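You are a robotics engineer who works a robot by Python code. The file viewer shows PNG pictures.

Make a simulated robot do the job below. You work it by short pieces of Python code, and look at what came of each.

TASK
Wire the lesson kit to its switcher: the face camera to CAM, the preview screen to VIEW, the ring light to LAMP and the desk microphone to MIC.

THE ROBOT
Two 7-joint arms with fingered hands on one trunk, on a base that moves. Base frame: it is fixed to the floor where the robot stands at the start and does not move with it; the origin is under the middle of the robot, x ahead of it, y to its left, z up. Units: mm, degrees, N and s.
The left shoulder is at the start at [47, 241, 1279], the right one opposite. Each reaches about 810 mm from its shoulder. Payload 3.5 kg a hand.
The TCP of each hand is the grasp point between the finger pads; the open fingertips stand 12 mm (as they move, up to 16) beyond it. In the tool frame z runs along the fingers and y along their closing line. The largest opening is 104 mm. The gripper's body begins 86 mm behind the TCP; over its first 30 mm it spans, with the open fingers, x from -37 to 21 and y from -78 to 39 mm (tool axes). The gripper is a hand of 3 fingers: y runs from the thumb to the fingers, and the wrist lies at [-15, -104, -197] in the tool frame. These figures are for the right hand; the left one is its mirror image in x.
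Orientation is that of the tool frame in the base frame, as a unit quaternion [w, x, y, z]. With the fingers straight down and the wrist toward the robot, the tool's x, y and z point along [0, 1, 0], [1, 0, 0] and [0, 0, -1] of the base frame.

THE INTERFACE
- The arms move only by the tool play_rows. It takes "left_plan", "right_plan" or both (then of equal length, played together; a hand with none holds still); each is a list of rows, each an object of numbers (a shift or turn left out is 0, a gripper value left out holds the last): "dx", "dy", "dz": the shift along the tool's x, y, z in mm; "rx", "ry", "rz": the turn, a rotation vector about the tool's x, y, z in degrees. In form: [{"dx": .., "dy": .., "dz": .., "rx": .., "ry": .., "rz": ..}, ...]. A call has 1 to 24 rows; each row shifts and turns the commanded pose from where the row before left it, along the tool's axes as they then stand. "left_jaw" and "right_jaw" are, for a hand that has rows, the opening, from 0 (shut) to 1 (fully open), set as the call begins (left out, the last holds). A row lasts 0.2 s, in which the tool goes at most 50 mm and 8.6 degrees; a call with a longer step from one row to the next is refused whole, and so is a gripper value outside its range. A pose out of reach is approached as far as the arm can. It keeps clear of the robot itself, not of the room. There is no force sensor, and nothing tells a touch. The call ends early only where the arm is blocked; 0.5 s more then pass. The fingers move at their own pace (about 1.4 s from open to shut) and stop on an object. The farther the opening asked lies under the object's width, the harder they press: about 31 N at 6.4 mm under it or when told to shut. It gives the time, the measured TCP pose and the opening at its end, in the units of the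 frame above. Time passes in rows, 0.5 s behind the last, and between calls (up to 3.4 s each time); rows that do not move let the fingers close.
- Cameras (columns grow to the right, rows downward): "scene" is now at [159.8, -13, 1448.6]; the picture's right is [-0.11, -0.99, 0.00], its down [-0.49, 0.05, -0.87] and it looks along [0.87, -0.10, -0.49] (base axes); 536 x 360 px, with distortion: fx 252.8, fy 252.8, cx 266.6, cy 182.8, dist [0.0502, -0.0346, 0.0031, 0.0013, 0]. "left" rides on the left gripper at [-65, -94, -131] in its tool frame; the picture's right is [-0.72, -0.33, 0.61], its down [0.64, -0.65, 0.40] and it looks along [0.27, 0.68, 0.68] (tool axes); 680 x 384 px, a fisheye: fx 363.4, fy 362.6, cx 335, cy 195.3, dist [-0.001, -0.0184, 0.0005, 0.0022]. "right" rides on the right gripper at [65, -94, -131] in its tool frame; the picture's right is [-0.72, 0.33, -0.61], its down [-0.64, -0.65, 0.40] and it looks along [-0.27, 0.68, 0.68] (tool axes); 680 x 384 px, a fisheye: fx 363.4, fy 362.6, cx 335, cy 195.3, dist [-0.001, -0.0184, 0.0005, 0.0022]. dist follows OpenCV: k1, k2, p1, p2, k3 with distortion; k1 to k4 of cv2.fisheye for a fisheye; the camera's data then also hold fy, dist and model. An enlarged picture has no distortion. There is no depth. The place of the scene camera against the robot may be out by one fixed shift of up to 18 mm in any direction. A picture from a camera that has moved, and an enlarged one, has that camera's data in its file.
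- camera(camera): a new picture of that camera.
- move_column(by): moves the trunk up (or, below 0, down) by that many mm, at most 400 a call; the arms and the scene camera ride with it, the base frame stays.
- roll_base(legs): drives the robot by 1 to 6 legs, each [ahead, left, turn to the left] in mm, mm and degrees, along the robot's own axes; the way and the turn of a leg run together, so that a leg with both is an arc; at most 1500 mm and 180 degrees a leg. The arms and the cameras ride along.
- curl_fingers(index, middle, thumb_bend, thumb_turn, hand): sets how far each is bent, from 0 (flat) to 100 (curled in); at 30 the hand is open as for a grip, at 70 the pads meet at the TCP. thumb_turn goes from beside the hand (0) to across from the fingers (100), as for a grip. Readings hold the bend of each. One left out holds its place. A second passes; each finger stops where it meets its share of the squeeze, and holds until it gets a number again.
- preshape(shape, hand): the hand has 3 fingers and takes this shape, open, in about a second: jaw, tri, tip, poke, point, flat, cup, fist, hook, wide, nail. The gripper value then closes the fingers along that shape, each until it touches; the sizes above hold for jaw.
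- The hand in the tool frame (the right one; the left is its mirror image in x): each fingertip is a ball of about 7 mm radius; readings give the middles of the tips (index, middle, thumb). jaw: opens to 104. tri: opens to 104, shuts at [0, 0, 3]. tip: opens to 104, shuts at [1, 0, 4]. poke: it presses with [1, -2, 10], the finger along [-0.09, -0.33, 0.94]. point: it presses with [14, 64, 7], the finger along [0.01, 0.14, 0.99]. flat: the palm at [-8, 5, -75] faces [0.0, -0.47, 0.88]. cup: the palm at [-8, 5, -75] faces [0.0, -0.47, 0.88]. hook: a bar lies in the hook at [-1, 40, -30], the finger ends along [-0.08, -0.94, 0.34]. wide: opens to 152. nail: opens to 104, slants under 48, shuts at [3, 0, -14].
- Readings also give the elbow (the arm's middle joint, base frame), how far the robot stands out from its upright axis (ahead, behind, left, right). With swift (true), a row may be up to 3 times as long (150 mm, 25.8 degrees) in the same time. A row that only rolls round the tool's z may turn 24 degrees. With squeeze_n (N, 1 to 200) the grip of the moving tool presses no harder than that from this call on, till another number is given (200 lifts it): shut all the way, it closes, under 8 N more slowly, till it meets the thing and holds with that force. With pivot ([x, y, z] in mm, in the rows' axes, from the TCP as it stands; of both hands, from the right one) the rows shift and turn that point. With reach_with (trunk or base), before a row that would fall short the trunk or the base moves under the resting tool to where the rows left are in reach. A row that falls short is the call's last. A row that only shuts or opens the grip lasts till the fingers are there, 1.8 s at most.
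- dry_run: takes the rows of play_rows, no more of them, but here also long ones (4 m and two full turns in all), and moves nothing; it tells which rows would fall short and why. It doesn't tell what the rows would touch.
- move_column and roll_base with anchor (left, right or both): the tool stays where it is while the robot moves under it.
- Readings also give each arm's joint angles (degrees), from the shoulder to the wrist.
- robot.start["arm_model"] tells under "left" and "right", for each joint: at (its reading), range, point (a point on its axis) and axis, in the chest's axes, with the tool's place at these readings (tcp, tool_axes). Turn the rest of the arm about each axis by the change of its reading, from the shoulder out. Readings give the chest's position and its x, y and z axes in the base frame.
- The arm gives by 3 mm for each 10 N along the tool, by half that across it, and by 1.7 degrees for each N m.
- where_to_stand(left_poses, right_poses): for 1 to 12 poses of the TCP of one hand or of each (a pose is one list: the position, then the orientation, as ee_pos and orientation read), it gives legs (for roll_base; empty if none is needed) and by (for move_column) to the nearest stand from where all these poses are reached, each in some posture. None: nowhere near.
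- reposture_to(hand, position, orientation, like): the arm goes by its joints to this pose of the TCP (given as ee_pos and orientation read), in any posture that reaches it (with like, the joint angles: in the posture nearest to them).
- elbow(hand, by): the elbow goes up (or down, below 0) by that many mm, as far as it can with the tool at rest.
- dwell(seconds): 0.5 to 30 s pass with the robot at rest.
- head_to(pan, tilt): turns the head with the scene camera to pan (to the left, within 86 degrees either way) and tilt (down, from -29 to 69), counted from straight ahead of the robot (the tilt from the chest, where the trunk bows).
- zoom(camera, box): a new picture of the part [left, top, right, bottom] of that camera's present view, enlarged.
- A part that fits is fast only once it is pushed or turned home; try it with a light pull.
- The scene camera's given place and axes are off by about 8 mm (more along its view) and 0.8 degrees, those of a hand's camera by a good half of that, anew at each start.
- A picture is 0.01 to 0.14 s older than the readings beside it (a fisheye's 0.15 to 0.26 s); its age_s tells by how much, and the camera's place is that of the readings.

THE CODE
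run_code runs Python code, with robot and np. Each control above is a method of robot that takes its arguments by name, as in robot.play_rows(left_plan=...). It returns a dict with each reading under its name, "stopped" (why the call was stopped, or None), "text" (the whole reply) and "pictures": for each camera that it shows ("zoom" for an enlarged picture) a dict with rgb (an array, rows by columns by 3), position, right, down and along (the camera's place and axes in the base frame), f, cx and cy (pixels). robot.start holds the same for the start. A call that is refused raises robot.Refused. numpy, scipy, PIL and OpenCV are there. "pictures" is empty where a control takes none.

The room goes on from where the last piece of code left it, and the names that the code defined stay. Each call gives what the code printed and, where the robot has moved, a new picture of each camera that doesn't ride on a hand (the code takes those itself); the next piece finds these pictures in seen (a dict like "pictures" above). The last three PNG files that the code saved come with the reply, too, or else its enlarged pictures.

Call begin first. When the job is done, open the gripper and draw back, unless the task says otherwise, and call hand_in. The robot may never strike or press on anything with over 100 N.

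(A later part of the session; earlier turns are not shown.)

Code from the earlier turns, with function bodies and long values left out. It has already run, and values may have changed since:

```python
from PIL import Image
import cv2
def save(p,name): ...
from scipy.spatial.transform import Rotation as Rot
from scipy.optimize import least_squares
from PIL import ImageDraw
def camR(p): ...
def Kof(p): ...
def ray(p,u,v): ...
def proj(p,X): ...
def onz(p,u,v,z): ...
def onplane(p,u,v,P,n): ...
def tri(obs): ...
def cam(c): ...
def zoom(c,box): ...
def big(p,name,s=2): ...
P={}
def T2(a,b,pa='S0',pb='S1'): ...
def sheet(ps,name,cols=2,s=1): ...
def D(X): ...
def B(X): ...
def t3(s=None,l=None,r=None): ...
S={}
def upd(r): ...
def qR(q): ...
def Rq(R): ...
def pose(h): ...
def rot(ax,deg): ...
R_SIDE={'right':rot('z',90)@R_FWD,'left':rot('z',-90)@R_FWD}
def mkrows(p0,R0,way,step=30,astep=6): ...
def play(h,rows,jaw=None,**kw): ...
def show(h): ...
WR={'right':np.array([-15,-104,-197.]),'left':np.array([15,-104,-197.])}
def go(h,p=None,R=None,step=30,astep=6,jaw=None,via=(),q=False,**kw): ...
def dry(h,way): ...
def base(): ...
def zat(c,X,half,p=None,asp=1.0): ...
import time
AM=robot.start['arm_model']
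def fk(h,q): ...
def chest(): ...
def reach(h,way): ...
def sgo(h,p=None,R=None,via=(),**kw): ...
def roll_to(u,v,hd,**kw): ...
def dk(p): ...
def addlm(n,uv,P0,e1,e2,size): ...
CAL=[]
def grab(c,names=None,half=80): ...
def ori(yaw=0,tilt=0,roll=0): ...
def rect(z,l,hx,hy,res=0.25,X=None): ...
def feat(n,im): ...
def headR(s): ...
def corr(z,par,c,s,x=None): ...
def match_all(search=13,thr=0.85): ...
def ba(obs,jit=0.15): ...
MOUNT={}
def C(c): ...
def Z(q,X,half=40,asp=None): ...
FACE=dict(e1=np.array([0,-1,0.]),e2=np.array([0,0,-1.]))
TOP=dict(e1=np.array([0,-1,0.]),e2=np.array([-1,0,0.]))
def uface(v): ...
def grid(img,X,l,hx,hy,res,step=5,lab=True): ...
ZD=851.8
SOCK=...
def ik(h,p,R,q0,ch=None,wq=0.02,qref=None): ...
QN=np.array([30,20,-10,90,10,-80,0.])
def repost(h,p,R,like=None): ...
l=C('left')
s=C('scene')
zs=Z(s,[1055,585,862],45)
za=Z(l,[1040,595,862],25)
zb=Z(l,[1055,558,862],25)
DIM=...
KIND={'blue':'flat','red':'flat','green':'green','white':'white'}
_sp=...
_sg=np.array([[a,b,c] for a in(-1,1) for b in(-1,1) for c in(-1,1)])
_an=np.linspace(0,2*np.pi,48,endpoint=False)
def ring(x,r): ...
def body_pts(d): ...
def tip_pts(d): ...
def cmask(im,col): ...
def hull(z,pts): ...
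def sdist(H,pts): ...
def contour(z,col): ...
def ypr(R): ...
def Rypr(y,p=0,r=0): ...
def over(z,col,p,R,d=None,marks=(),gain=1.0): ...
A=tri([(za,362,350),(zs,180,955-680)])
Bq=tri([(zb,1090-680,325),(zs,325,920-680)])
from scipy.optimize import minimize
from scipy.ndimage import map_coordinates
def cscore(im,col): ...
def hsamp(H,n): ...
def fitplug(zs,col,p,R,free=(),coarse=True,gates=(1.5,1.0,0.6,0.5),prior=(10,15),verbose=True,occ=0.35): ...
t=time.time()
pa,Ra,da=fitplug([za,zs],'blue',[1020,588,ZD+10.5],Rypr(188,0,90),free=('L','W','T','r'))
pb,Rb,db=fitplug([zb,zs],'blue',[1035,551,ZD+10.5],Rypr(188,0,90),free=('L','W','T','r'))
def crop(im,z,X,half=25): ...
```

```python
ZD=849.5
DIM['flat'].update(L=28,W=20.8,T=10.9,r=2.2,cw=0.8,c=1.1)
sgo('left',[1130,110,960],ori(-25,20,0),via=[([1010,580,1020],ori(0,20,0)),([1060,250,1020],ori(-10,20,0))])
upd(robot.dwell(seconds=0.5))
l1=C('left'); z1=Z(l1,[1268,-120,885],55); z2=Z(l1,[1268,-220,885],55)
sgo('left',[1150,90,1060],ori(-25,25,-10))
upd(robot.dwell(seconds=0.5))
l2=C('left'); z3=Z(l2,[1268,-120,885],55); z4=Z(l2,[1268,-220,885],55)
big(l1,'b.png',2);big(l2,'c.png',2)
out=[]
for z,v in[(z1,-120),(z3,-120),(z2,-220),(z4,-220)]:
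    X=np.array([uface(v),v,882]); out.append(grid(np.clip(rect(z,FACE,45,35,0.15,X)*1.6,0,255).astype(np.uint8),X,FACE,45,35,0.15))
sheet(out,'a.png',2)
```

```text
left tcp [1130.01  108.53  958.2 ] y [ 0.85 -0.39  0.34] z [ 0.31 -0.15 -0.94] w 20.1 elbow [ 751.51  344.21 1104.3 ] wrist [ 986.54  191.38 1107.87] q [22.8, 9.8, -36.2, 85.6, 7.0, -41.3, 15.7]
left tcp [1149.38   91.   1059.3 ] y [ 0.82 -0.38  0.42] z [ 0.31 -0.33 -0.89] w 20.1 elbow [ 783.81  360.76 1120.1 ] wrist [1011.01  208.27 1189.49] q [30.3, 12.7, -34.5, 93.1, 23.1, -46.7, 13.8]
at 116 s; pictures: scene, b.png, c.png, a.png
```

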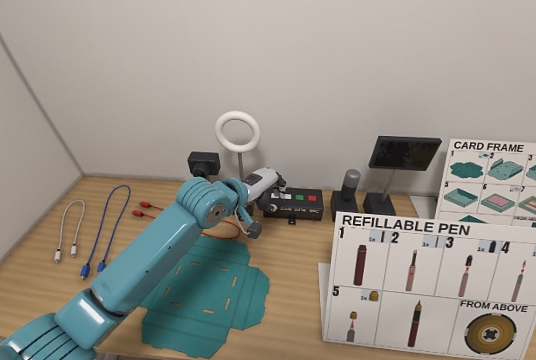

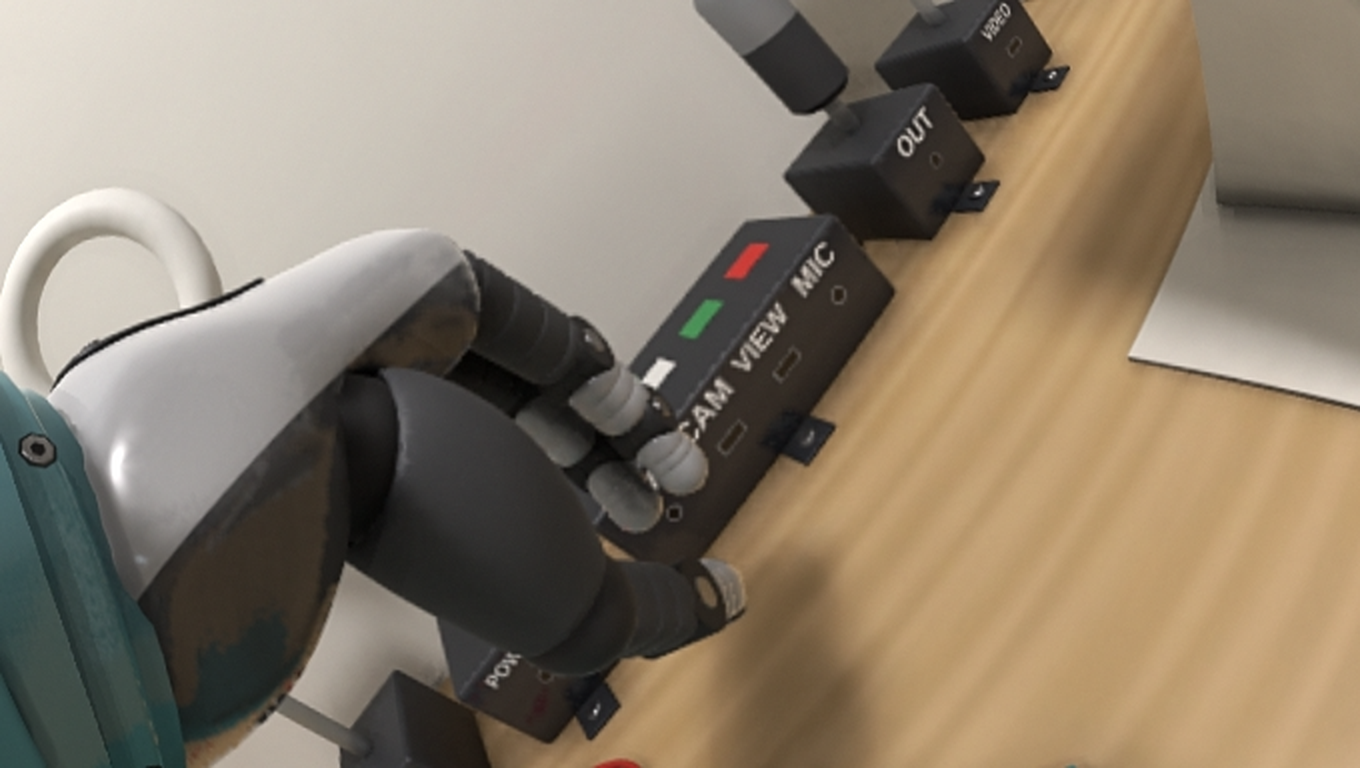

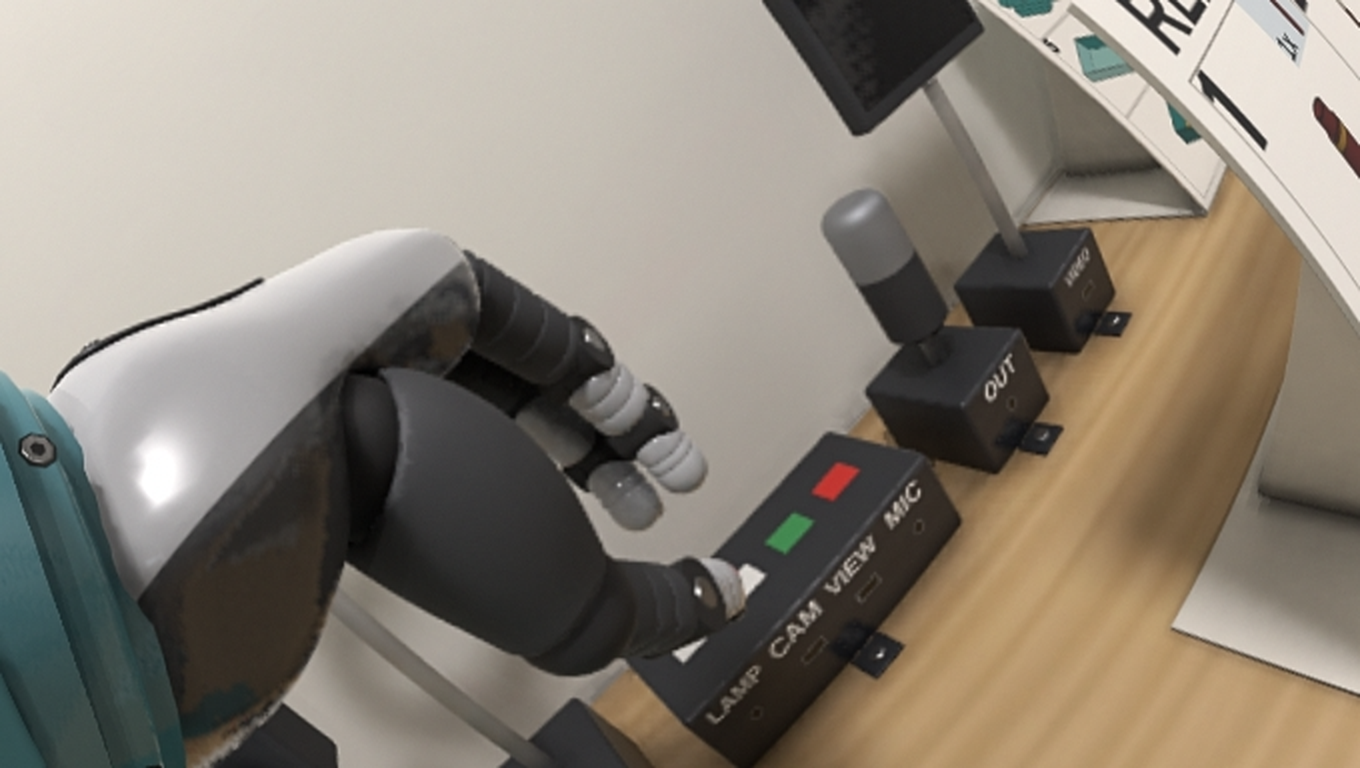

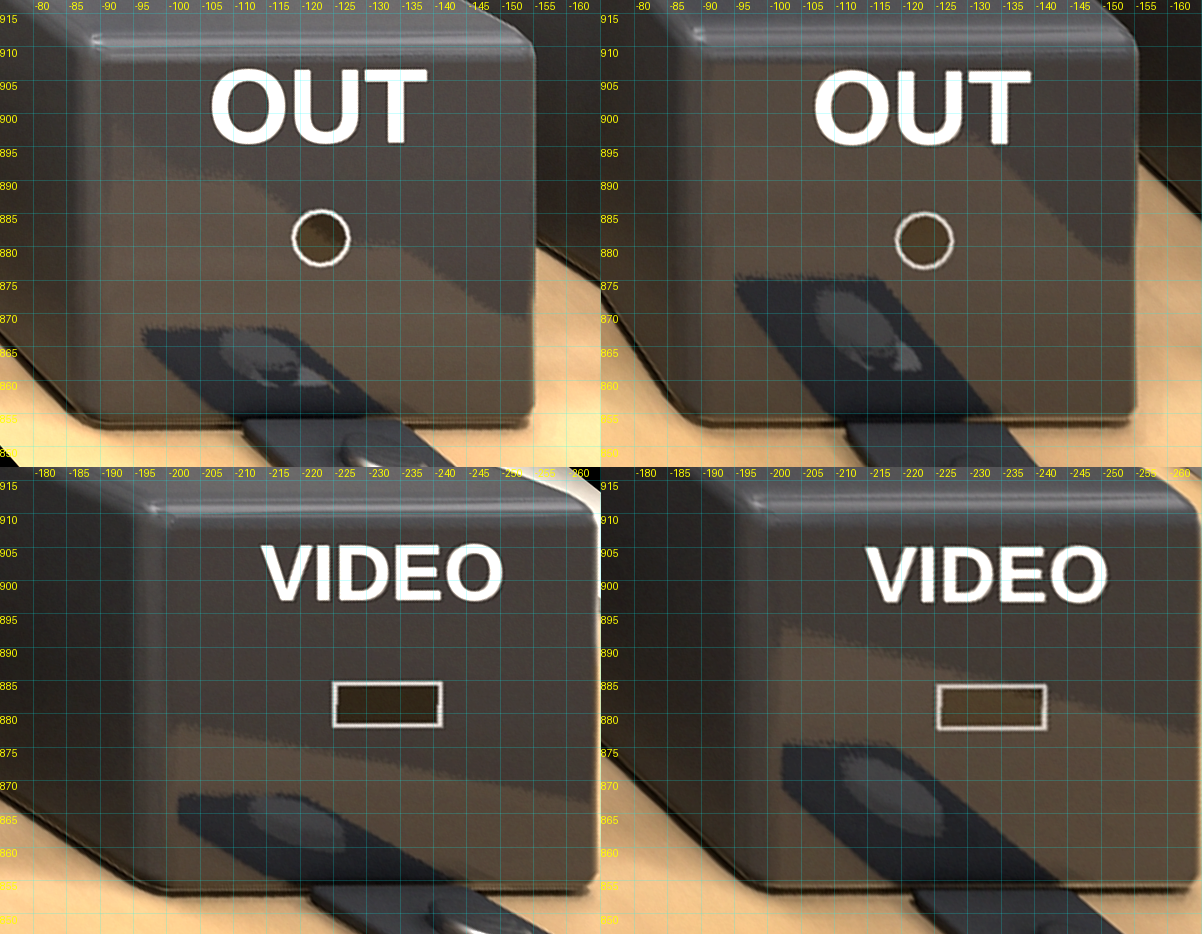

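```python
SOCK['MOUT']=[uface(-123.3),-123.3,880.8]; SOCK['VIDEO']=[uface(-233.4),-233.4,880.8]
def cp(i): c=CAL[i]; return corr(c['p'],c['p'],c['cam'],c['S'])
def sweep(pa,pb,X,hx=30,hy=35):
    out=[]
    for z in np.arange(844,858,0.5):
        ims=[]
        for p in(pa,pb):
            g=rect(p,TOP,hx,hy,0.5,np.array([X[0],X[1],z])).astype(np.float32).mean(2); g=np.log(g+5); g=cv2.GaussianBlur(g,(0,0),2)-cv2.GaussianBlur(g,(0,0),9); ims.append(g[14:-14,14:-14].ravel())
        out.append((np.corrcoef(*ims)[0,1],z))
    return max(out)
print(sweep(l1,l2,[1180,0]),sweep(l1,cp(3),[1180,0]),sweep(l2,cp(4),[1180,0]),sweep(l1,cp(5),[1180,0]),sweep(cp(8),cp(4),[1180,20]))
print(sweep(l,cp(13),[1120,500]),sweep(l,cp(12),[1120,500]),sweep(l,s,[1120,500]),sweep(l,s,[1020,500]))
OBS={'poster':('quad',np.array([[922.5,-27,852],[1074,-28,1114],[1074,-458,1114],[922.5,-458,852]])),
 'foot':('box',[922,-458,850],[1118,-27,855]),'gusset':('box',[1000,-300,850],[1110,-180,1020]),
 'switcher':('box',[1268,-56,850],[1350,139,912]),'micbox':('box',[1268,-157,850],[1350,-90,912]),'scrbox':('box',[1268,-268,850],[1350,-198,912]),
 'lampbox':('box',[1268,173,850],[1350,240,912]),'cambox':('box',[1268,283,850],[1350,351,912]),
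 'mic':('box',[1288,-145,930],[1332,-101,1035]),'screen':('box',[1295,-310,1055],[1325,-157,1160]),'pole':('box',[1303,200,912],[1317,213,1090]),
 'ring':('box',[1300,147,1085],[1320,267,1205]),'facecam':('box',[1290,277,1000],[1330,357,1060]),'lens':('box',[1262,297,1010],[1290,337,1050])}
def edges(o):
    if o[0]=='quad': return [(o[1][i],o[1][(i+1)%4]) for i in range(4)]
    a,b=np.array(o[1],float),np.array(o[2],float); c=[np.where([i&1,i&2,i&4],b,a) for i in range(8)]
    return [(c[i],c[i|k]) for i in range(8) for k in(1,2,4) if not i&k]
def drawobs(p,s=1.5):
    im=cv2.resize(p['rgb'],None,fx=s,fy=s,interpolation=cv2.INTER_CUBIC)
    for n,o in OBS.items():
        for a,b in edges(o):
            W=np.linspace(a,b,8); dv=W-p['position']
            if np.min(dv@p['along']/np.linalg.norm(dv,axis=1))<0.3: continue
            cv2.polylines(im,[np.round(((proj(p,W)+.5)*s-.5)*16).astype(np.int32)],False,(0,255,0),1,cv2.LINE_AA,4)
    return im
sheet([drawobs(p,1.3) for p in[cp(9),cp(5),cp(6),cp(16),cp(4),l2]],'a.png',2)
```

```text
(np.float64(0.9762760404710086), np.float64(852.0)) (np.float64(0.9383263513852006), np.float64(857.5)) (np.float64(0.9653214368085427), np.float64(850.5)) (np.float64(0.9586479939623389), np.float64(848.5)) (np.float64(0.9638575707591605), np.float64(849.0))
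(np.float64(0.9636585453078178), np.float64(852.5)) (np.float64(0.9602159295306096), np.float64(852.0)) (np.float64(0.9673377759308457), np.float64(851.0)) (np.float64(0.9553038121416512), np.float64(850.5))
at 116 s; pictures: a.png
```

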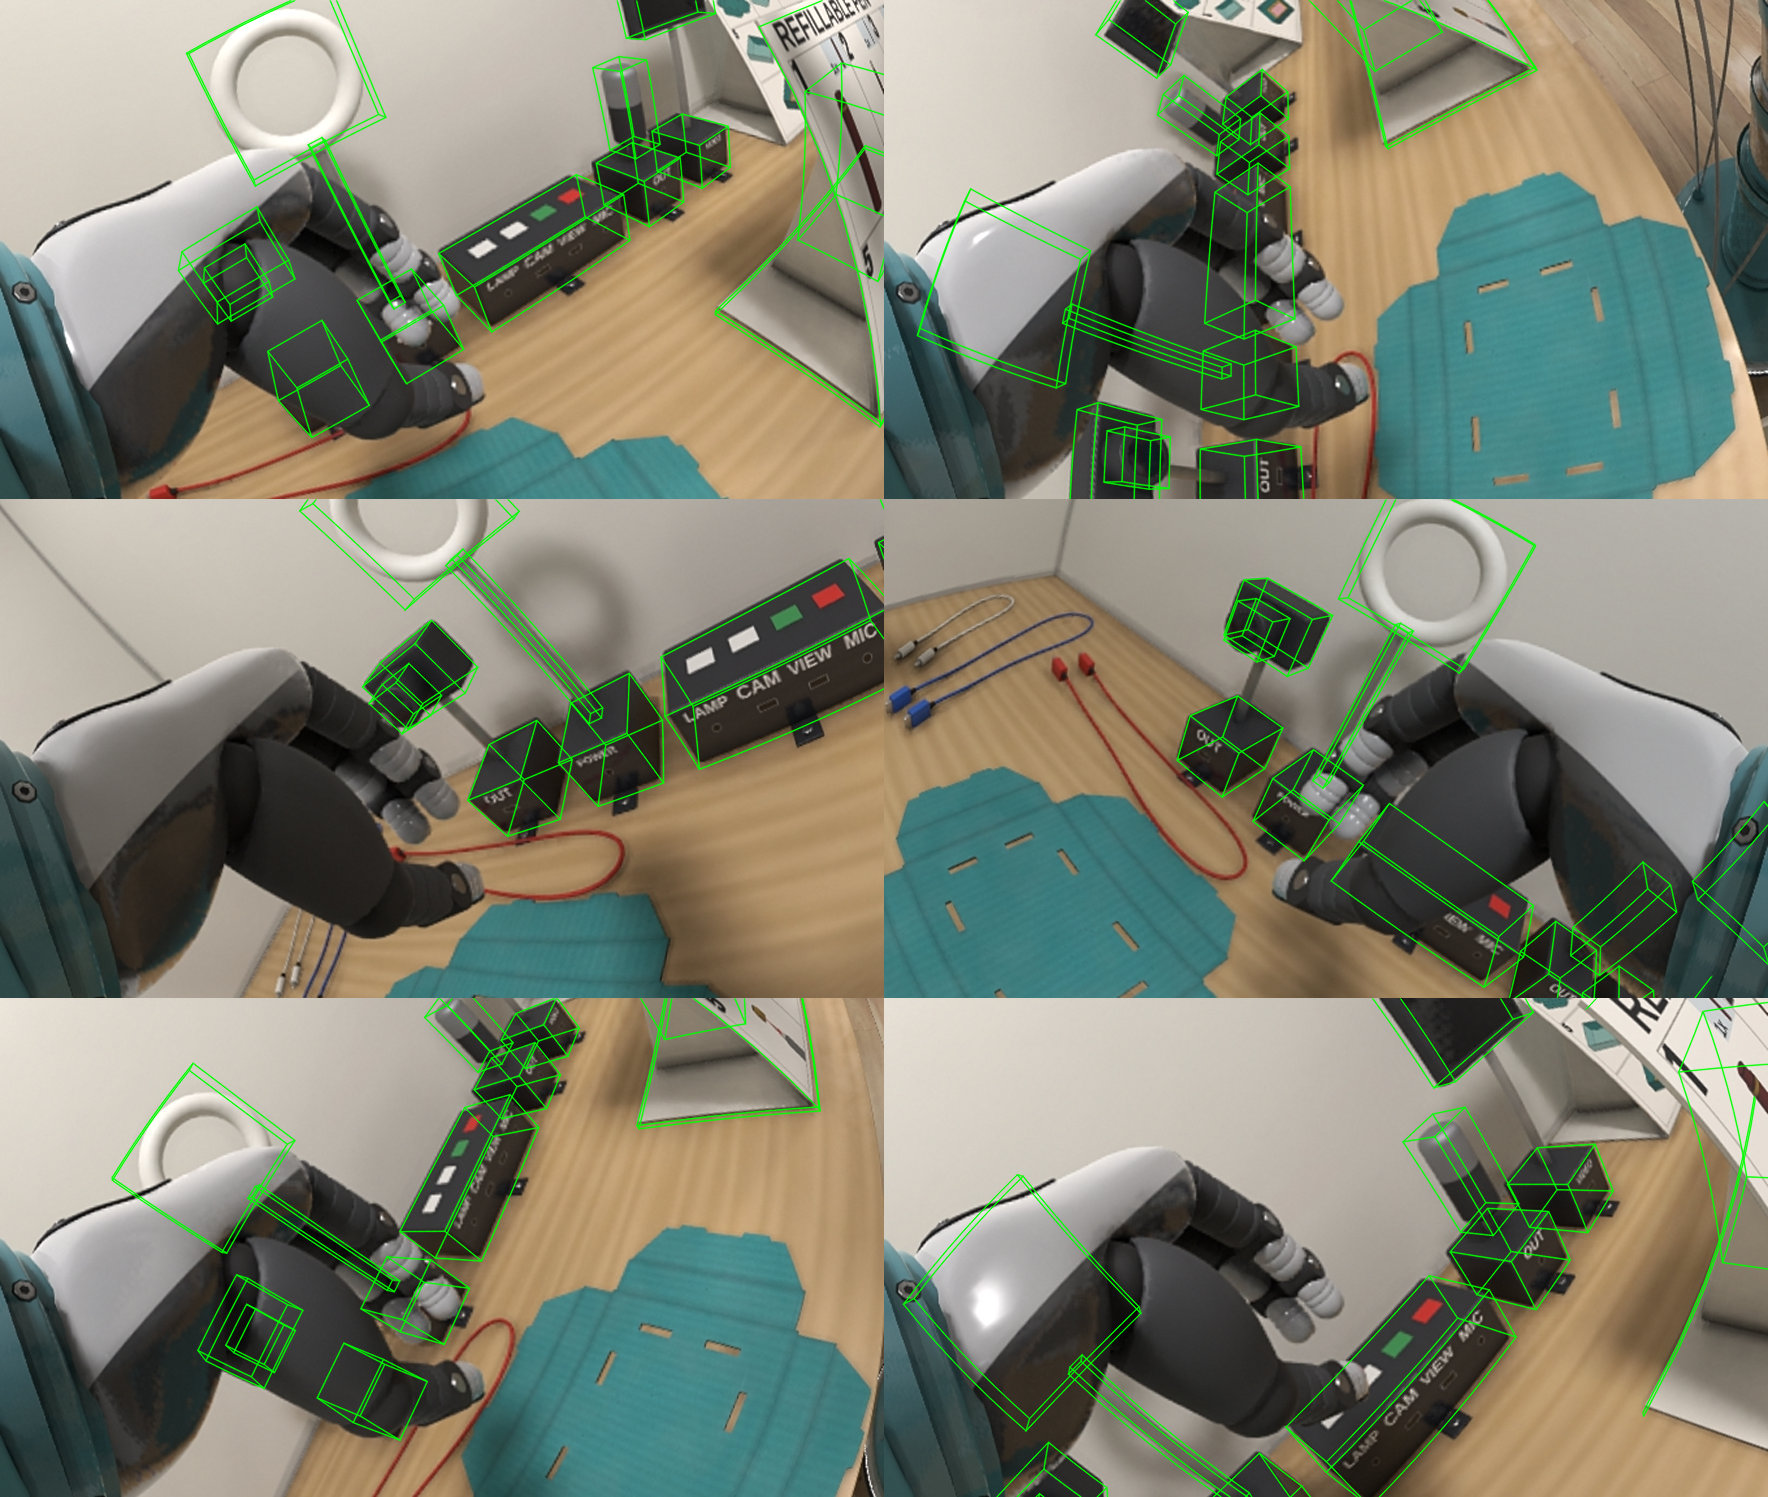

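```python
ZD=851.0
def tool(h,q=None):
    q=q or C(h); t,Rm=MOUNT[h]; R=camR(q['raw'])@Rm.T
    return q['raw']['position']-R@t,R
def side(h,tilt=0,yaw=0,roll=0): return rot('z',yaw)@rot('v',-tilt)@rot('u',roll)@R_SIDE[h]
upd(robot.head_to(pan=20,tilt=45))
Rt=side('left',-35,20)
sgo('left',[1000,200,1130],Rt,via=[([1060,200,1120],ori(-40,10,0))])
upd(robot.dwell(seconds=0.5))
def toolview(h,c,ax,cen=(0,-30,-80),half=150,res=0.35):
    p,R=tool(h); s=C(c); X=p+R@np.array(cen,float); z=Z(s,X,half)
    e1=R[:,ax]; e2=R[:,2]; im=Image.fromarray(rect(z,dict(e1=e1,e2=e2),half,half,res,X)); d=ImageDraw.Draw(im,'RGBA')
    for val in range(-300,300,20):
        a=(val-cen[ax]+half)/res; b=(val-cen[2]+half)/res
        d.line([a,0,a,im.height],fill=(0,255,255,70)); d.text((a+2,0),str(val),fill=(255,255,0)); d.line([0,b,im.width,b],fill=(0,255,255,70)); d.text((0,b),str(val),fill=(255,255,0))
    print('cam in tool',R.T@(s['position']-p))
    return np.array(im)
Image.fromarray(toolview('left','scene',1,(0,-40,-110),150,0.3)).save('a.png')
```

```text
left tcp [1002.58  199.91 1131.5 ] y [ 0.34 -0.94  0.  ] z [-0.54 -0.2  -0.82] w 20.1 elbow [ 834.27  443.3  1201.4 ] wrist [1085.29  340.78 1283.7 ] q [48.0, 29.1, -32.7, 83.7, 95.1, -96.7, -19.2]
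cam in tool [-450.47   -4.   -129.06]
at 121 s; pictures: scene, a.png
```

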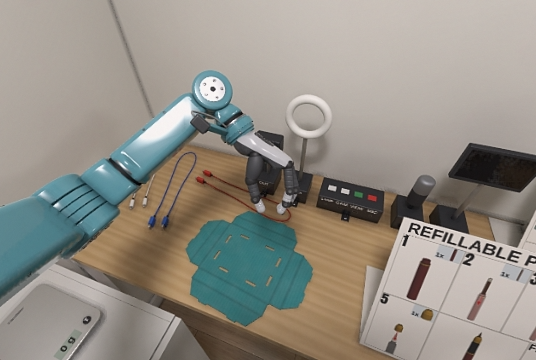

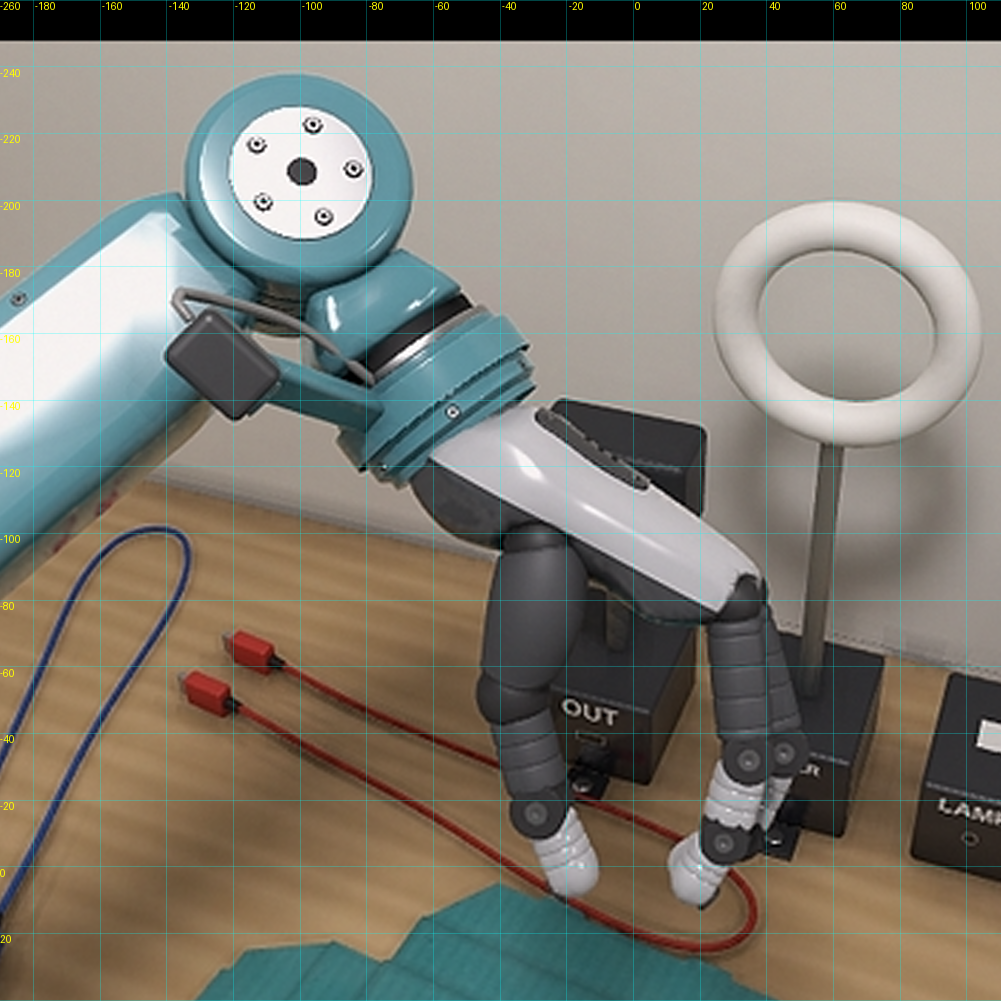

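```python
Rt=ori(20,-30)
sgo('left',[1020,190,1130],Rt)
upd(robot.dwell(seconds=0.5))
Image.fromarray(toolview('left','scene',0,(0,0,-110),150,0.3)).save('a.png')
show('left')
```

```text
left tcp [1018.15  189.56 1129.6 ] y [ 0.82  0.29 -0.5 ] z [-0.47 -0.17 -0.87] w 20.1 elbow [ 881.42  438.99 1288.2 ] wrist [1021.07  205.86 1352.26] q [70.6, 30.6, -66.3, 101.4, 66.9, -104.6, 82.9]
cam in tool [  19.3  -451.71 -161.62]
left tcp [1020.76  191.05 1129.5 ] y [ 0.82  0.29 -0.5 ] z [-0.47 -0.17 -0.87] w 20.1 elbow [ 881.42  438.99 1288.2 ] wrist [1023.8   207.78 1352.12] q [70.6, 30.6, -66.2, 101.2, 66.9, -104.6, 82.7]
at 125 s; pictures: scene, a.png
```

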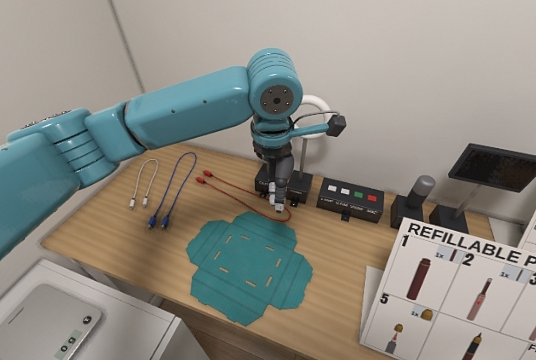

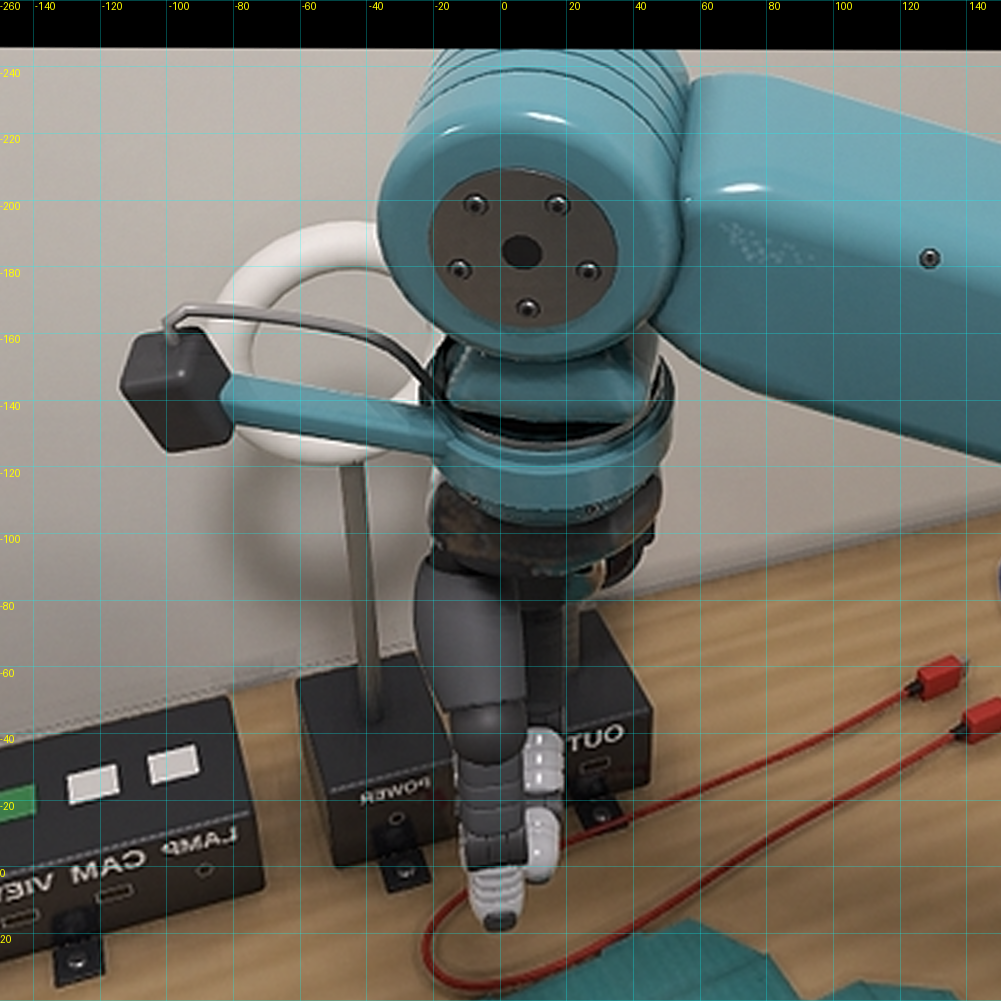

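```python
OBS['gusset']=('box',[1040,-380,850],[1112,-105,1000])
OBS['cardposter']=('quad',np.array([[1225,-385,852],[1377,-385,1114],[1377,-825,1114],[1225,-825,852]]))
OBS['desk']=('box',[862,-1100,820],[1430,850,851]); OBS['wallL']=('box',[-500,838,0],[1500,900,2500]); OBS['wallB']=('box',[1410,-1500,0],[1500,900,2500]); OBS['cab']=('box',[-400,385,0],[880,850,800])
def odist(o,X):
    if o[0]=='box':
        a,b=np.array(o[1],float),np.array(o[2],float); d=np.maximum(a-X,X-b); return np.linalg.norm(np.maximum(d,0),axis=1)+np.minimum(d.max(1),0)
    q=o[1]; e1=q[1]-q[0]; e2=q[3]-q[0]; s=np.clip((X-q[0])@e1/(e1@e1),0,1); t=np.clip((X-q[0])@e2/(e2@e2),0,1)
    return np.linalg.norm(X-q[0]-s[:,None]*e1-t[:,None]*e2,axis=1)-5
def caps(a,b,r,n): return [(*(np.array(a,float)+(np.array(b,float)-a)*t),r) for t in np.linspace(0,1,n)]
HAND=np.array([(15,-104,-197,48)]+caps([15,-90,-178],[15,-58,-136],36,3)+caps([14,-40,-118],[10,18,-88],29,4)+caps([-8,-30,-90],[-4,-36,-50],16,3)+caps([-2,-33,-35],[0,-29,-16],10,2)
  +caps([-6,30,-75],[-6,35,-32],9,3)+caps([11,32,-75],[11,40,-32],9,3)+[(-78,-105,-143,26),(-45,-88,-140,16)])
HN=['wrist']+['flange']*3+['palm']*4+['thumb']*5+['fing']*6+['cam']*2
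def spheres(h,p,R,pts=None):
    Hh=HAND.copy()
    if h=='right': Hh[:,0]*=-1
    X=p+Hh[:,:3]@R.T; r=Hh[:,3]; nm=list(HN)
    if pts is not None:
        A=np.array(caps(pts[3],pts[5],45,10)[:-1]+caps(pts[1],pts[3],55,7)); X=np.vstack([X,A[:,:3]]); r=np.concatenate([r,A[:,3]]); nm+=['fore']*9+['upper']*7
    return X,r,nm
def clear(h,p,R,pts=None,skip=(),top=3):
    X,r,nm=spheres(h,np.array(p,float),R,pts); out=[]
    for n,o in OBS.items():
        d=odist(o,X)-r
        for part in set(nm):
            if part in skip: continue
            out.append((round(float(min(dd for dd,m in zip(d,nm) if m==part))),n,part))
    return sorted(out)[:top]
def chest_at(u,v,hd,z):
    off=np.interp(z,[1100,1281,1379,1579],[70,28,9,0]); bow=np.interp(z,[1100,1281,1379,1579],[10,4.3,1.8,0.06])
    Rz=rot('z',hd); return np.array([u,v,z])+Rz@[off,0,0], Rz@rot('v',bow)
def swivels(h,p,R,ch,n=24):
    c,Rc=ch; sh=c+Rc@np.array(AM[h]['point'][1]); w=np.array(p)+R@WR[h]; L=np.linalg.norm(w-sh)
    if L>575: return L,[]
    ax=(w-sh)/L; a=(303**2-280**2+L*L)/(2*L); r=np.sqrt(max(303**2-a*a,0)); up=np.array([0,0,1.])-ax*ax[2]; up/=np.linalg.norm(up); out=np.cross(up,ax)*(1 if h=='left' else -1)
    return L,[(t,sh,sh+a*ax+r*(np.cos(np.radians(t))*up+np.sin(np.radians(t))*out),w) for t in np.linspace(0,180,7)]
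def armclear(sh,el,w):
    A=np.array(caps(el,w,45,10)[:-1]+caps(sh,el,55,7)); return min((odist(o,A[:,:3])-A[:,3]).min() for o in OBS.values())
for name in SOCK:
    for h in['left','right']:
        print(name,h,[(t,clear(h,np.array(SOCK[name])-[17,0,0],side(h,t),skip=('thumb','fing'),top=1)[0]) for t in(0,10,20,30,40)])
```

```text
OUT left [(0, (-8, 'lens', 'palm')), (10, (-1, 'lens', 'palm')), (20, (15, 'lens', 'palm')), (30, (33, 'lens', 'palm')), (40, (50, 'cambox', 'palm'))]
OUT right [(0, (-12, 'ring', 'wrist')), (10, (-1, 'lens', 'palm')), (20, (15, 'lens', 'palm')), (30, (33, 'lens', 'palm')), (40, (50, 'cambox', 'palm'))]
POWER left [(0, (-27, 'lens', 'flange')), (10, (-7, 'lens', 'flange')), (20, (18, 'lens', 'flange')), (30, (38, 'lens', 'flange')), (40, (50, 'lampbox', 'palm'))]
POWER right [(0, (9, 'ring', 'wrist')), (10, (29, 'pole', 'palm')), (20, (38, 'lampbox', 'palm')), (30, (44, 'lampbox', 'palm')), (40, (50, 'lampbox', 'palm'))]
LAMP left [(0, (-13, 'ring', 'wrist')), (10, (21, 'ring', 'wrist')), (20, (38, 'switcher', 'palm')), (30, (43, 'switcher', 'palm')), (40, (50, 'switcher', 'palm'))]
LAMP right [(0, (28, 'switcher', 'palm')), (10, (32, 'switcher', 'palm')), (20, (38, 'switcher', 'palm')), (30, (43, 'switcher', 'palm')), (40, (42, 'poster', 'wrist'))]
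CAM left [(0, (-13, 'ring', 'wrist')), (10, (21, 'ring', 'wrist')), (20, (37, 'switcher', 'palm')), (30, (43, 'switcher', 'palm')), (40, (49, 'switcher', 'palm'))]
CAM right [(0, (28, 'switcher', 'palm')), (10, (32, 'switcher', 'palm')), (20, (37, 'switcher', 'palm')), (30, (38, 'gusset', 'cam')), (40, (32, 'gusset', 'wrist'))]
VIEW left [(0, (-6, 'ring', 'wrist')), (10, (25, 'ring', 'wrist')), (20, (37, 'switcher', 'palm')), (30, (43, 'switcher', 'palm')), (40, (49, 'switcher', 'palm'))]
VIEW right [(0, (3, 'mic', 'wrist')), (10, (17, 'gusset', 'cam')), (20, (0, 'gusset', 'cam')), (30, (-6, 'gusset', 'cam')), (40, (-6, 'gusset', 'cam'))]
MIC left [(0, (28, 'ring', 'wrist')), (10, (32, 'switcher', 'palm')), (20, (37, 'switcher', 'palm')), (30, (43, 'switcher', 'palm')), (40, (49, 'switcher', 'palm'))]
MIC right [(0, (-14, 'mic', 'flange')), (10, (12, 'gusset', 'cam')), (20, (-9, 'gusset', 'cam')), (30, (-26, 'gusset', 'cam')), (40, (-38, 'gusset', 'cam'))]
MOUT left [(0, (-5, 'mic', 'palm')), (10, (13, 'mic', 'palm')), (20, (28, 'mic', 'palm')), (30, (43, 'mic', 'palm')), (40, (38, 'poster', 'wrist'))]
MOUT right [(0, (-19, 'screen', 'wrist')), (10, (13, 'gusset', 'cam')), (20, (-9, 'gusset', 'cam')), (30, (-26, 'gusset', 'cam')), (40, (-38, 'gusset', 'cam'))]
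VIDEO left [(0, (-10, 'mic', 'flange')), (10, (13, 'gusset', 'cam')), (20, (-8, 'gusset', 'cam')), (30, (-25, 'gusset', 'cam')), (40, (-38, 'gusset', 'cam'))]
VIDEO right [(0, (-9, 'screen', 'wrist')), (10, (13, 'gusset', 'cam')), (20, (-8, 'gusset', 'cam')), (30, (-25, 'gusset', 'cam')), (40, (-38, 'gusset', 'cam'))]
at 125 s; pictures: none, as the robot has not moved
```

```python
print(tri([(l1,1217/2,205/2),(l2,1260/2,492/2)]))
G=tri([(l1,1217/2,205/2),(l2,1260/2,492/2)])[0]
for p,uv in[(l1,(1192,0)),(l1,(1360,215)),(l2,(1302,255)),(l2,(1360,520))]: print(onplane(p,uv[0]/2,uv[1]/2,G,[0,1,0]))
print('foot',tri([(l1,1129/2,358/2),(l2,1171/2,628/2)]))
pl3=dk(P['l3']); pl3=corr(pl3,pl3,'left',S)
for uv in[(285,98),(345,170),(378,198),(456,124)]: print(onplane(pl3,uv[0]/1.5,uv[1]/1.5,G,[0,1,0]))
HAND[-2]=(-71,-102,-146,20); HAND[-1]=(-45,-88,-142,14)
big(dict(rgb=cp(5)['rgb'][0:150,300:520]),'a.png',4); big(dict(rgb=pl3['rgb'][0:180,120:380]),'b.png',4)
```

```text
(array([1107.09, -114.68,  855.02]), array([1.03, 1.03]))
[1081.02 -114.68  945.89]
[1041.5  -114.68  853.22]
[1067.43 -114.68  992.58]
[1048.01 -114.68  851.2 ]
foot (array([1118.54,  -32.2 ,  854.22]), array([0.03, 0.03]))
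[1047.49 -114.68 1016.02]
[1074.91 -114.68  914.62]
[1080.77 -114.68  861.91]
[ 962.24 -114.68  856.39]
at 125 s; pictures: a.png, b.png
```

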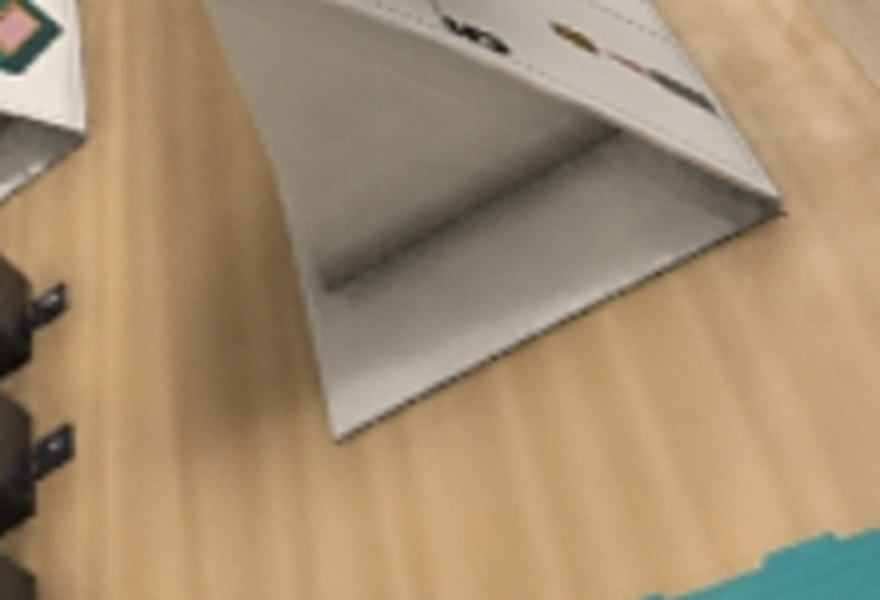

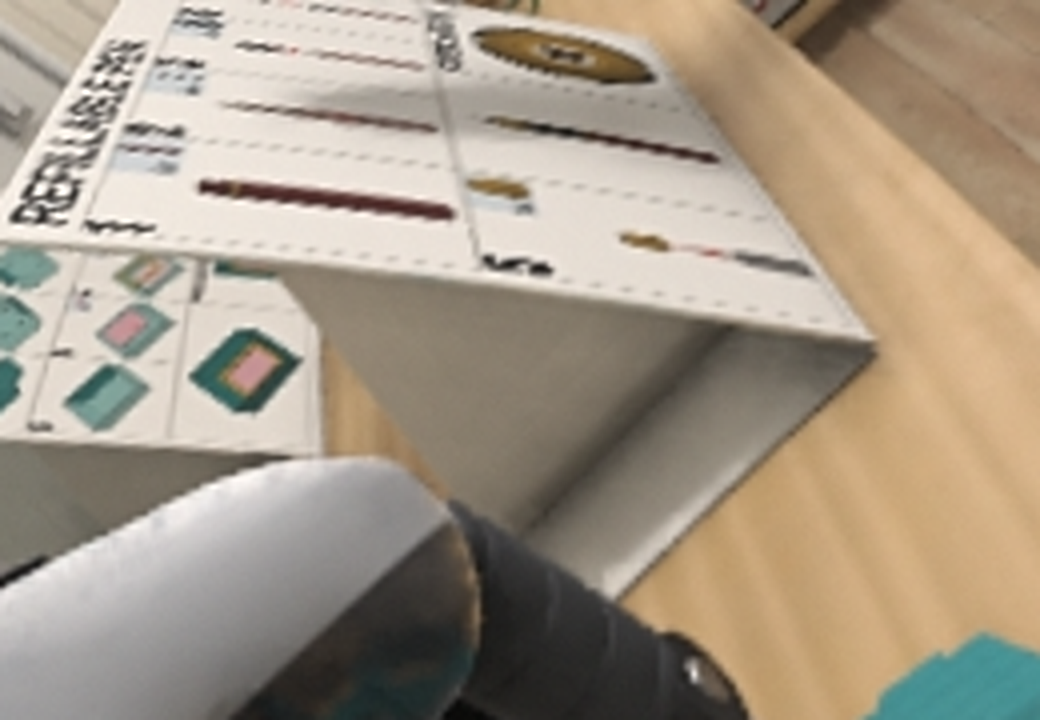

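```python
OBS['gusset']=('quad',np.array([[1105,-112,852],[1046,-112,1068],[1046,-376,1068],[1105,-376,852]]))
for name in ['VIEW','MIC','MOUT','VIDEO']:
    for h in['left','right']:
        print(name,h,[(t,clear(h,np.array(SOCK[name])-[17,0,0],side(h,t),skip=('thumb','fing'),top=1)[0][0],clear(h,np.array(SOCK[name])-[60 if name[0]=='M' else 42,0,0],side(h,t),skip=('thumb','fing'),top=1)[0]) for t in(10,15,20,25,30)])
def stands(h,poses,us=(600,),vs=range(-500,101,50),hds=range(-75,76,15),zs=(1230,1280,1330,1380,1430),top=6):
    out=[]
    for u in us:
     for v in vs:
      for hd in hds:
       for z in zs:
        ch=chest_at(u,v,hd,z); sc=[];Ls=[]
        for p,R in poses:
            L,sw=swivels(h,p,R,ch)
            if not sw or L>560: break
            sc.append([armclear(*s[1:]) for s in sw[:4]]); Ls.append(L)
        else:
            m=np.min(sc,0); out.append((round(m[:3].min()),m.round(),round(max(Ls)),u,v,hd,z))
    out.sort(key=lambda a:-a[0]); return out[:top]
for name in ['MOUT','VIDEO']:
    for h in['left','right']:
        X=np.array(SOCK[name]); print(name,h)
        for o in stands(h,[(X-[17,0,0],side(h,18)),(X-[55,0,0],side(h,18))]): print('  ',o)
```

```text
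VIEW left [(10, 25, (45, 'switcher', 'palm')), (15, 35, (50, 'switcher', 'palm')), (20, 37, (54, 'switcher', 'palm')), (25, 40, (59, 'switcher', 'palm')), (30, 43, (63, 'switcher', 'palm'))]
VIEW right [(10, 24, (45, 'mic', 'wrist')), (15, 35, (37, 'gusset', 'cam')), (20, 37, (26, 'gusset', 'cam')), (25, 36, (17, 'gusset', 'cam')), (30, 27, (10, 'gusset', 'cam'))]
MIC left [(10, 32, (58, 'switcher', 'palm')), (15, 35, (63, 'switcher', 'palm')), (20, 37, (68, 'switcher', 'palm')), (25, 40, (73, 'switcher', 'palm')), (30, 43, (75, 'poster', 'wrist'))]
MIC right [(10, 13, (25, 'gusset', 'cam')), (15, 24, (12, 'gusset', 'cam')), (20, 36, (-1, 'gusset', 'cam')), (25, 29, (-13, 'gusset', 'cam')), (30, 18, (-24, 'gusset', 'cam'))]
MOUT left [(10, 13, (56, 'mic', 'palm')), (15, 21, (53, 'poster', 'wrist')), (20, 28, (39, 'poster', 'wrist')), (25, 36, (28, 'poster', 'wrist')), (30, 43, (18, 'poster', 'wrist'))]
MOUT right [(10, 13, (25, 'gusset', 'cam')), (15, 21, (12, 'gusset', 'cam')), (20, 28, (0, 'gusset', 'cam')), (25, 29, (-12, 'gusset', 'cam')), (30, 18, (-23, 'gusset', 'cam'))]
VIDEO left [(10, 15, (39, 'mic', 'flange')), (15, 28, (30, 'gusset', 'cam')), (20, 37, (17, 'gusset', 'cam')), (25, 30, (5, 'gusset', 'cam')), (30, 18, (-6, 'gusset', 'cam'))]
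VIDEO right [(10, 20, (43, 'gusset', 'cam')), (15, 35, (30, 'gusset', 'cam')), (20, 37, (17, 'gusset', 'cam')), (25, 30, (5, 'gusset', 'cam')), (30, 18, (-6, 'gusset', 'cam'))]
MOUT left
   (40, array([40., 43., 43., 39.]), 446, 600, 0, -75, 1330)
   (39, array([39., 43., 43., 42.]), 416, 600, 0, -75, 1280)
   (39, array([39., 42., 42., 36.]), 480, 600, 0, -75, 1380)
   (38, array([38., 44., 46., 45.]), 423, 600, 50, -75, 1280)
   (38, array([38., 44., 45., 44.]), 454, 600, 50, -75, 1330)
   (37, array([37., 38., 37., 34.]), 426, 600, -100, -60, 1280)
MOUT right
   (34, array([34., 39., 36.,  3.]), 437, 600, -350, 75, 1280)
   (34, array([34., 39., 36.,  9.]), 468, 600, -350, 75, 1330)
   (33, array([33., 37., 34., 11.]), 502, 600, -350, 75, 1380)
   (32, array([ 32.,  37.,  34., -15.]), 410, 600, -350, 75, 1230)
   (32, array([37., 39., 32., -2.]), 455, 600, -300, 75, 1330)
   (32, array([36., 38., 32.,  4.]), 489, 600, -300, 75, 1380)
VIDEO left
   (34, array([34., 39., 37., 16.]), 440, 600, 0, -75, 1280)
   (34, array([34., 39., 36., 14.]), 470, 600, 0, -75, 1330)
   (33, array([37., 40., 33.,  5.]), 456, 600, -50, -75, 1330)
   (33, array([36., 38., 33.,  6.]), 490, 600, -50, -75, 1380)
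   (33, array([33., 37., 34., 12.]), 504, 600, 0, -75, 1380)
   (32, array([37., 39., 32.,  6.]), 426, 600, -50, -75, 1280)
VIDEO right
   (35, array([35., 39., 35.,  9.]), 434, 600, -450, 75, 1280)
   (35, array([35., 39., 36.,  8.]), 465, 600, -450, 75, 1330)
   (34, array([34., 38., 34., 10.]), 499, 600, -450, 75, 1380)
   (33, array([33., 37., 33., 11.]), 407, 600, -450, 75, 1230)
   (32, array([32., 37., 32.,  6.]), 449, 600, -400, 60, 1280)
   (32, array([38., 40., 32., -3.]), 453, 600, -400, 75, 1330)
at 125 s; pictures: none, as the robot has not moved
```

```python
sgo('left',[1050,400,1080],ori(-30,0,0))
Rr=ori(70,25,0)
q,e,pts=ik('right',[640,-480,1000],Rr,QN); print(q,e,pts[3],clear('right',[640,-480,1000],Rr,pts))
q1,e,pts=ik('right',[720,-560,1060],ori(0),QN); print(q1,e,pts[3])
sgo('right',[720,-560,1060],ori(0))
repost('right',[640,-480,1000],Rr,q)
upd(robot.dwell(seconds=0.5))
r1=C('right'); big(r1,'a.png',2); base()
```

```text
!! off by [-3.55 -0.2   1.1 ]
left tcp [1046.45  399.8  1081.1 ] y [ 0.87 -0.5  -0.01] z [-0.01  0.   -1.  ] w 20.1 elbow [ 716.18  590.36 1313.7 ] wrist [ 965.18  464.26 1278.81] q [51.9, 73.2, -61.2, 108.1, 74.2, -47.4, 4.2]
[ -46.8    48.92   48.26   56.29  117.45 -113.   -130.77] 0.06442719244478903 [ 496.3  -411.77 1239.64] [(268, 'desk', 'thumb'), (273, 'desk', 'fing'), (294, 'desk', 'palm')]
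[ -13.4    27.28   85.02   98.97   58.2  -107.16  -57.29] 0.019370192055805046 [ 555.96 -334.28 1127.69]
right tcp [ 720.18 -559.16 1059.5 ] y [ 1.   -0.01 -0.  ] z [-0. -0. -1.] w 20.9 elbow [ 420.06 -393.5  1351.9 ] wrist [ 616.88 -573.07 1256.95] q [94.8, 136.5, -112.2, 99.5, 114.5, -43.3, -52.7]
right tcp [ 639.94 -480.24  999.3 ] y [0.31 0.85 0.42] z [ 0.15  0.4  -0.91] w 20.9 elbow [ 496.81 -414.99 1244.1 ] wrist [ 591.98 -651.73 1133.99] q [-48.2, 49.6, 47.0, 56.2, 119.5, -111.8, -131.5]
base [595.12  69.48] hd 0.1 chest [ 602.02   70.33 1374.4 ] bow 1.8 out [514.0, 240.0, 591.0, 775.0] travel [-468.0, 286.0]
at 135 s; pictures: scene, a.png
```

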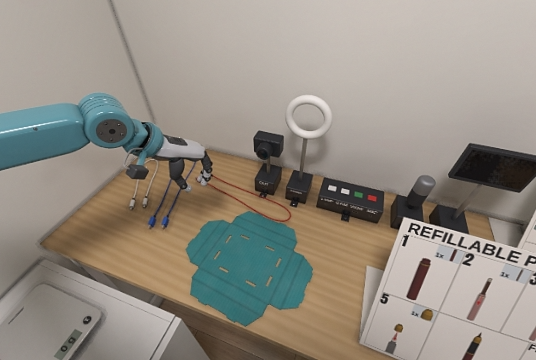

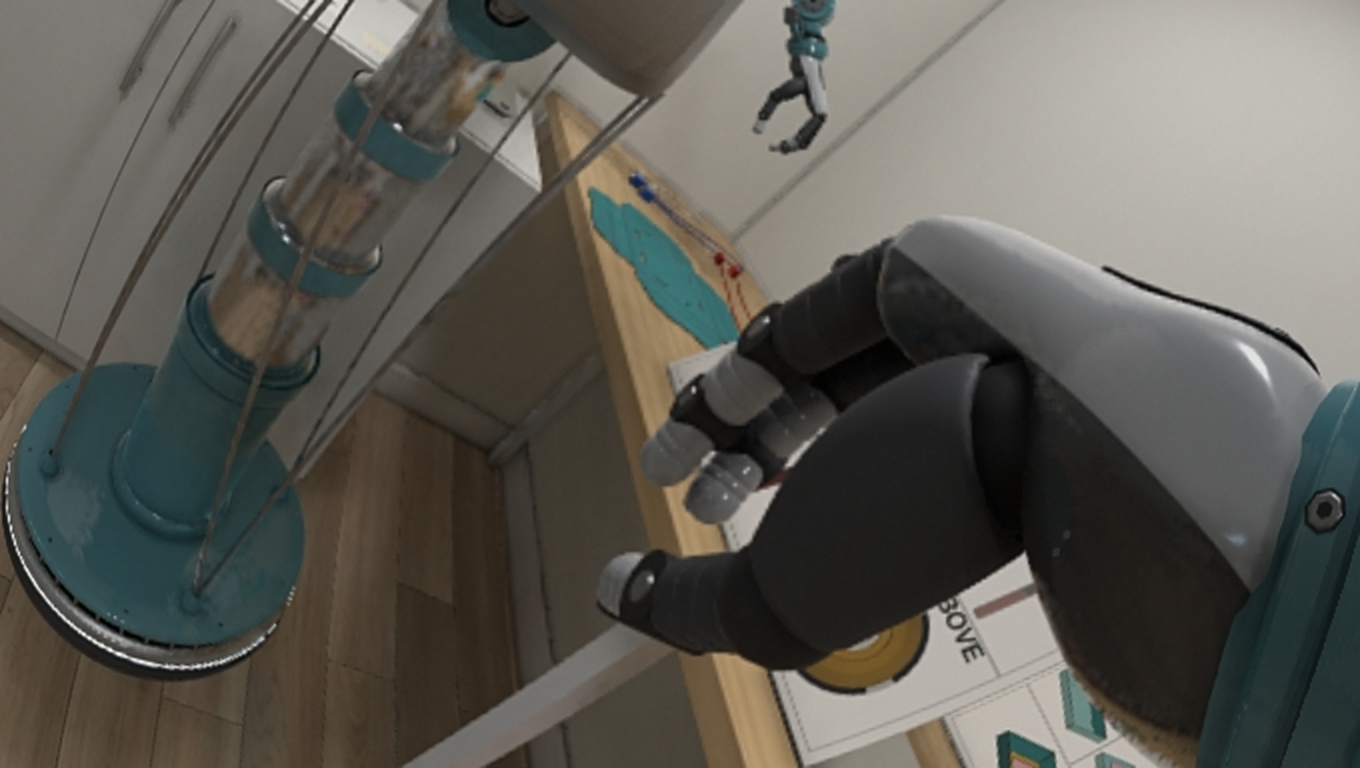

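```python
for n,uv in[('stay top',(650,97)),('stay at desk edge',(545,195)),('front foot',(292,482)),('col front',(458,152)),('col back',(337,105)),('chest front',(742,0)),('bow joint',(505,8))]:
    print(n,onplane(r1,uv[0]/2,uv[1]/2,[0,70,0],[0,1,0])-[595,70,0])
for uv in[(292,482),(192,600),(50,462)]: print(onz(r1,uv[0]/2,uv[1]/2,150)-[595,70,0])
print('desk edge',onz(r1,540/2,100/2,851),onz(r1,760/2,700/2,851),onz(r1,600/2,280/2,851))
print('cab',onz(r1,540/2,192/2,790),onz(r1,320/2,25/2,790))
```

```text
stay top [ 159.57    0.   1026.09]
stay at desk edge [152.72   0.   886.49]
front foot [139.23   0.   385.08]
col front [ 57.81   0.   868.75]
col back [-63.51   0.   837.18]
chest front [ 152.19    0.   1153.25]
bow joint [   0.68    0.   1001.34]
[209.91 224.75 150.  ]
[ 89.98 -80.96 150.  ]
[-185.75   21.97  150.  ]
desk edge [813.61 653.94 851.  ] [ 904.35 -400.65  851.  ] [855.09  65.26 851.  ]
cab [850.53 403.73 790.  ] [443.26 422.13 790.  ]
at 135 s; pictures: none, as the robot has not moved
```

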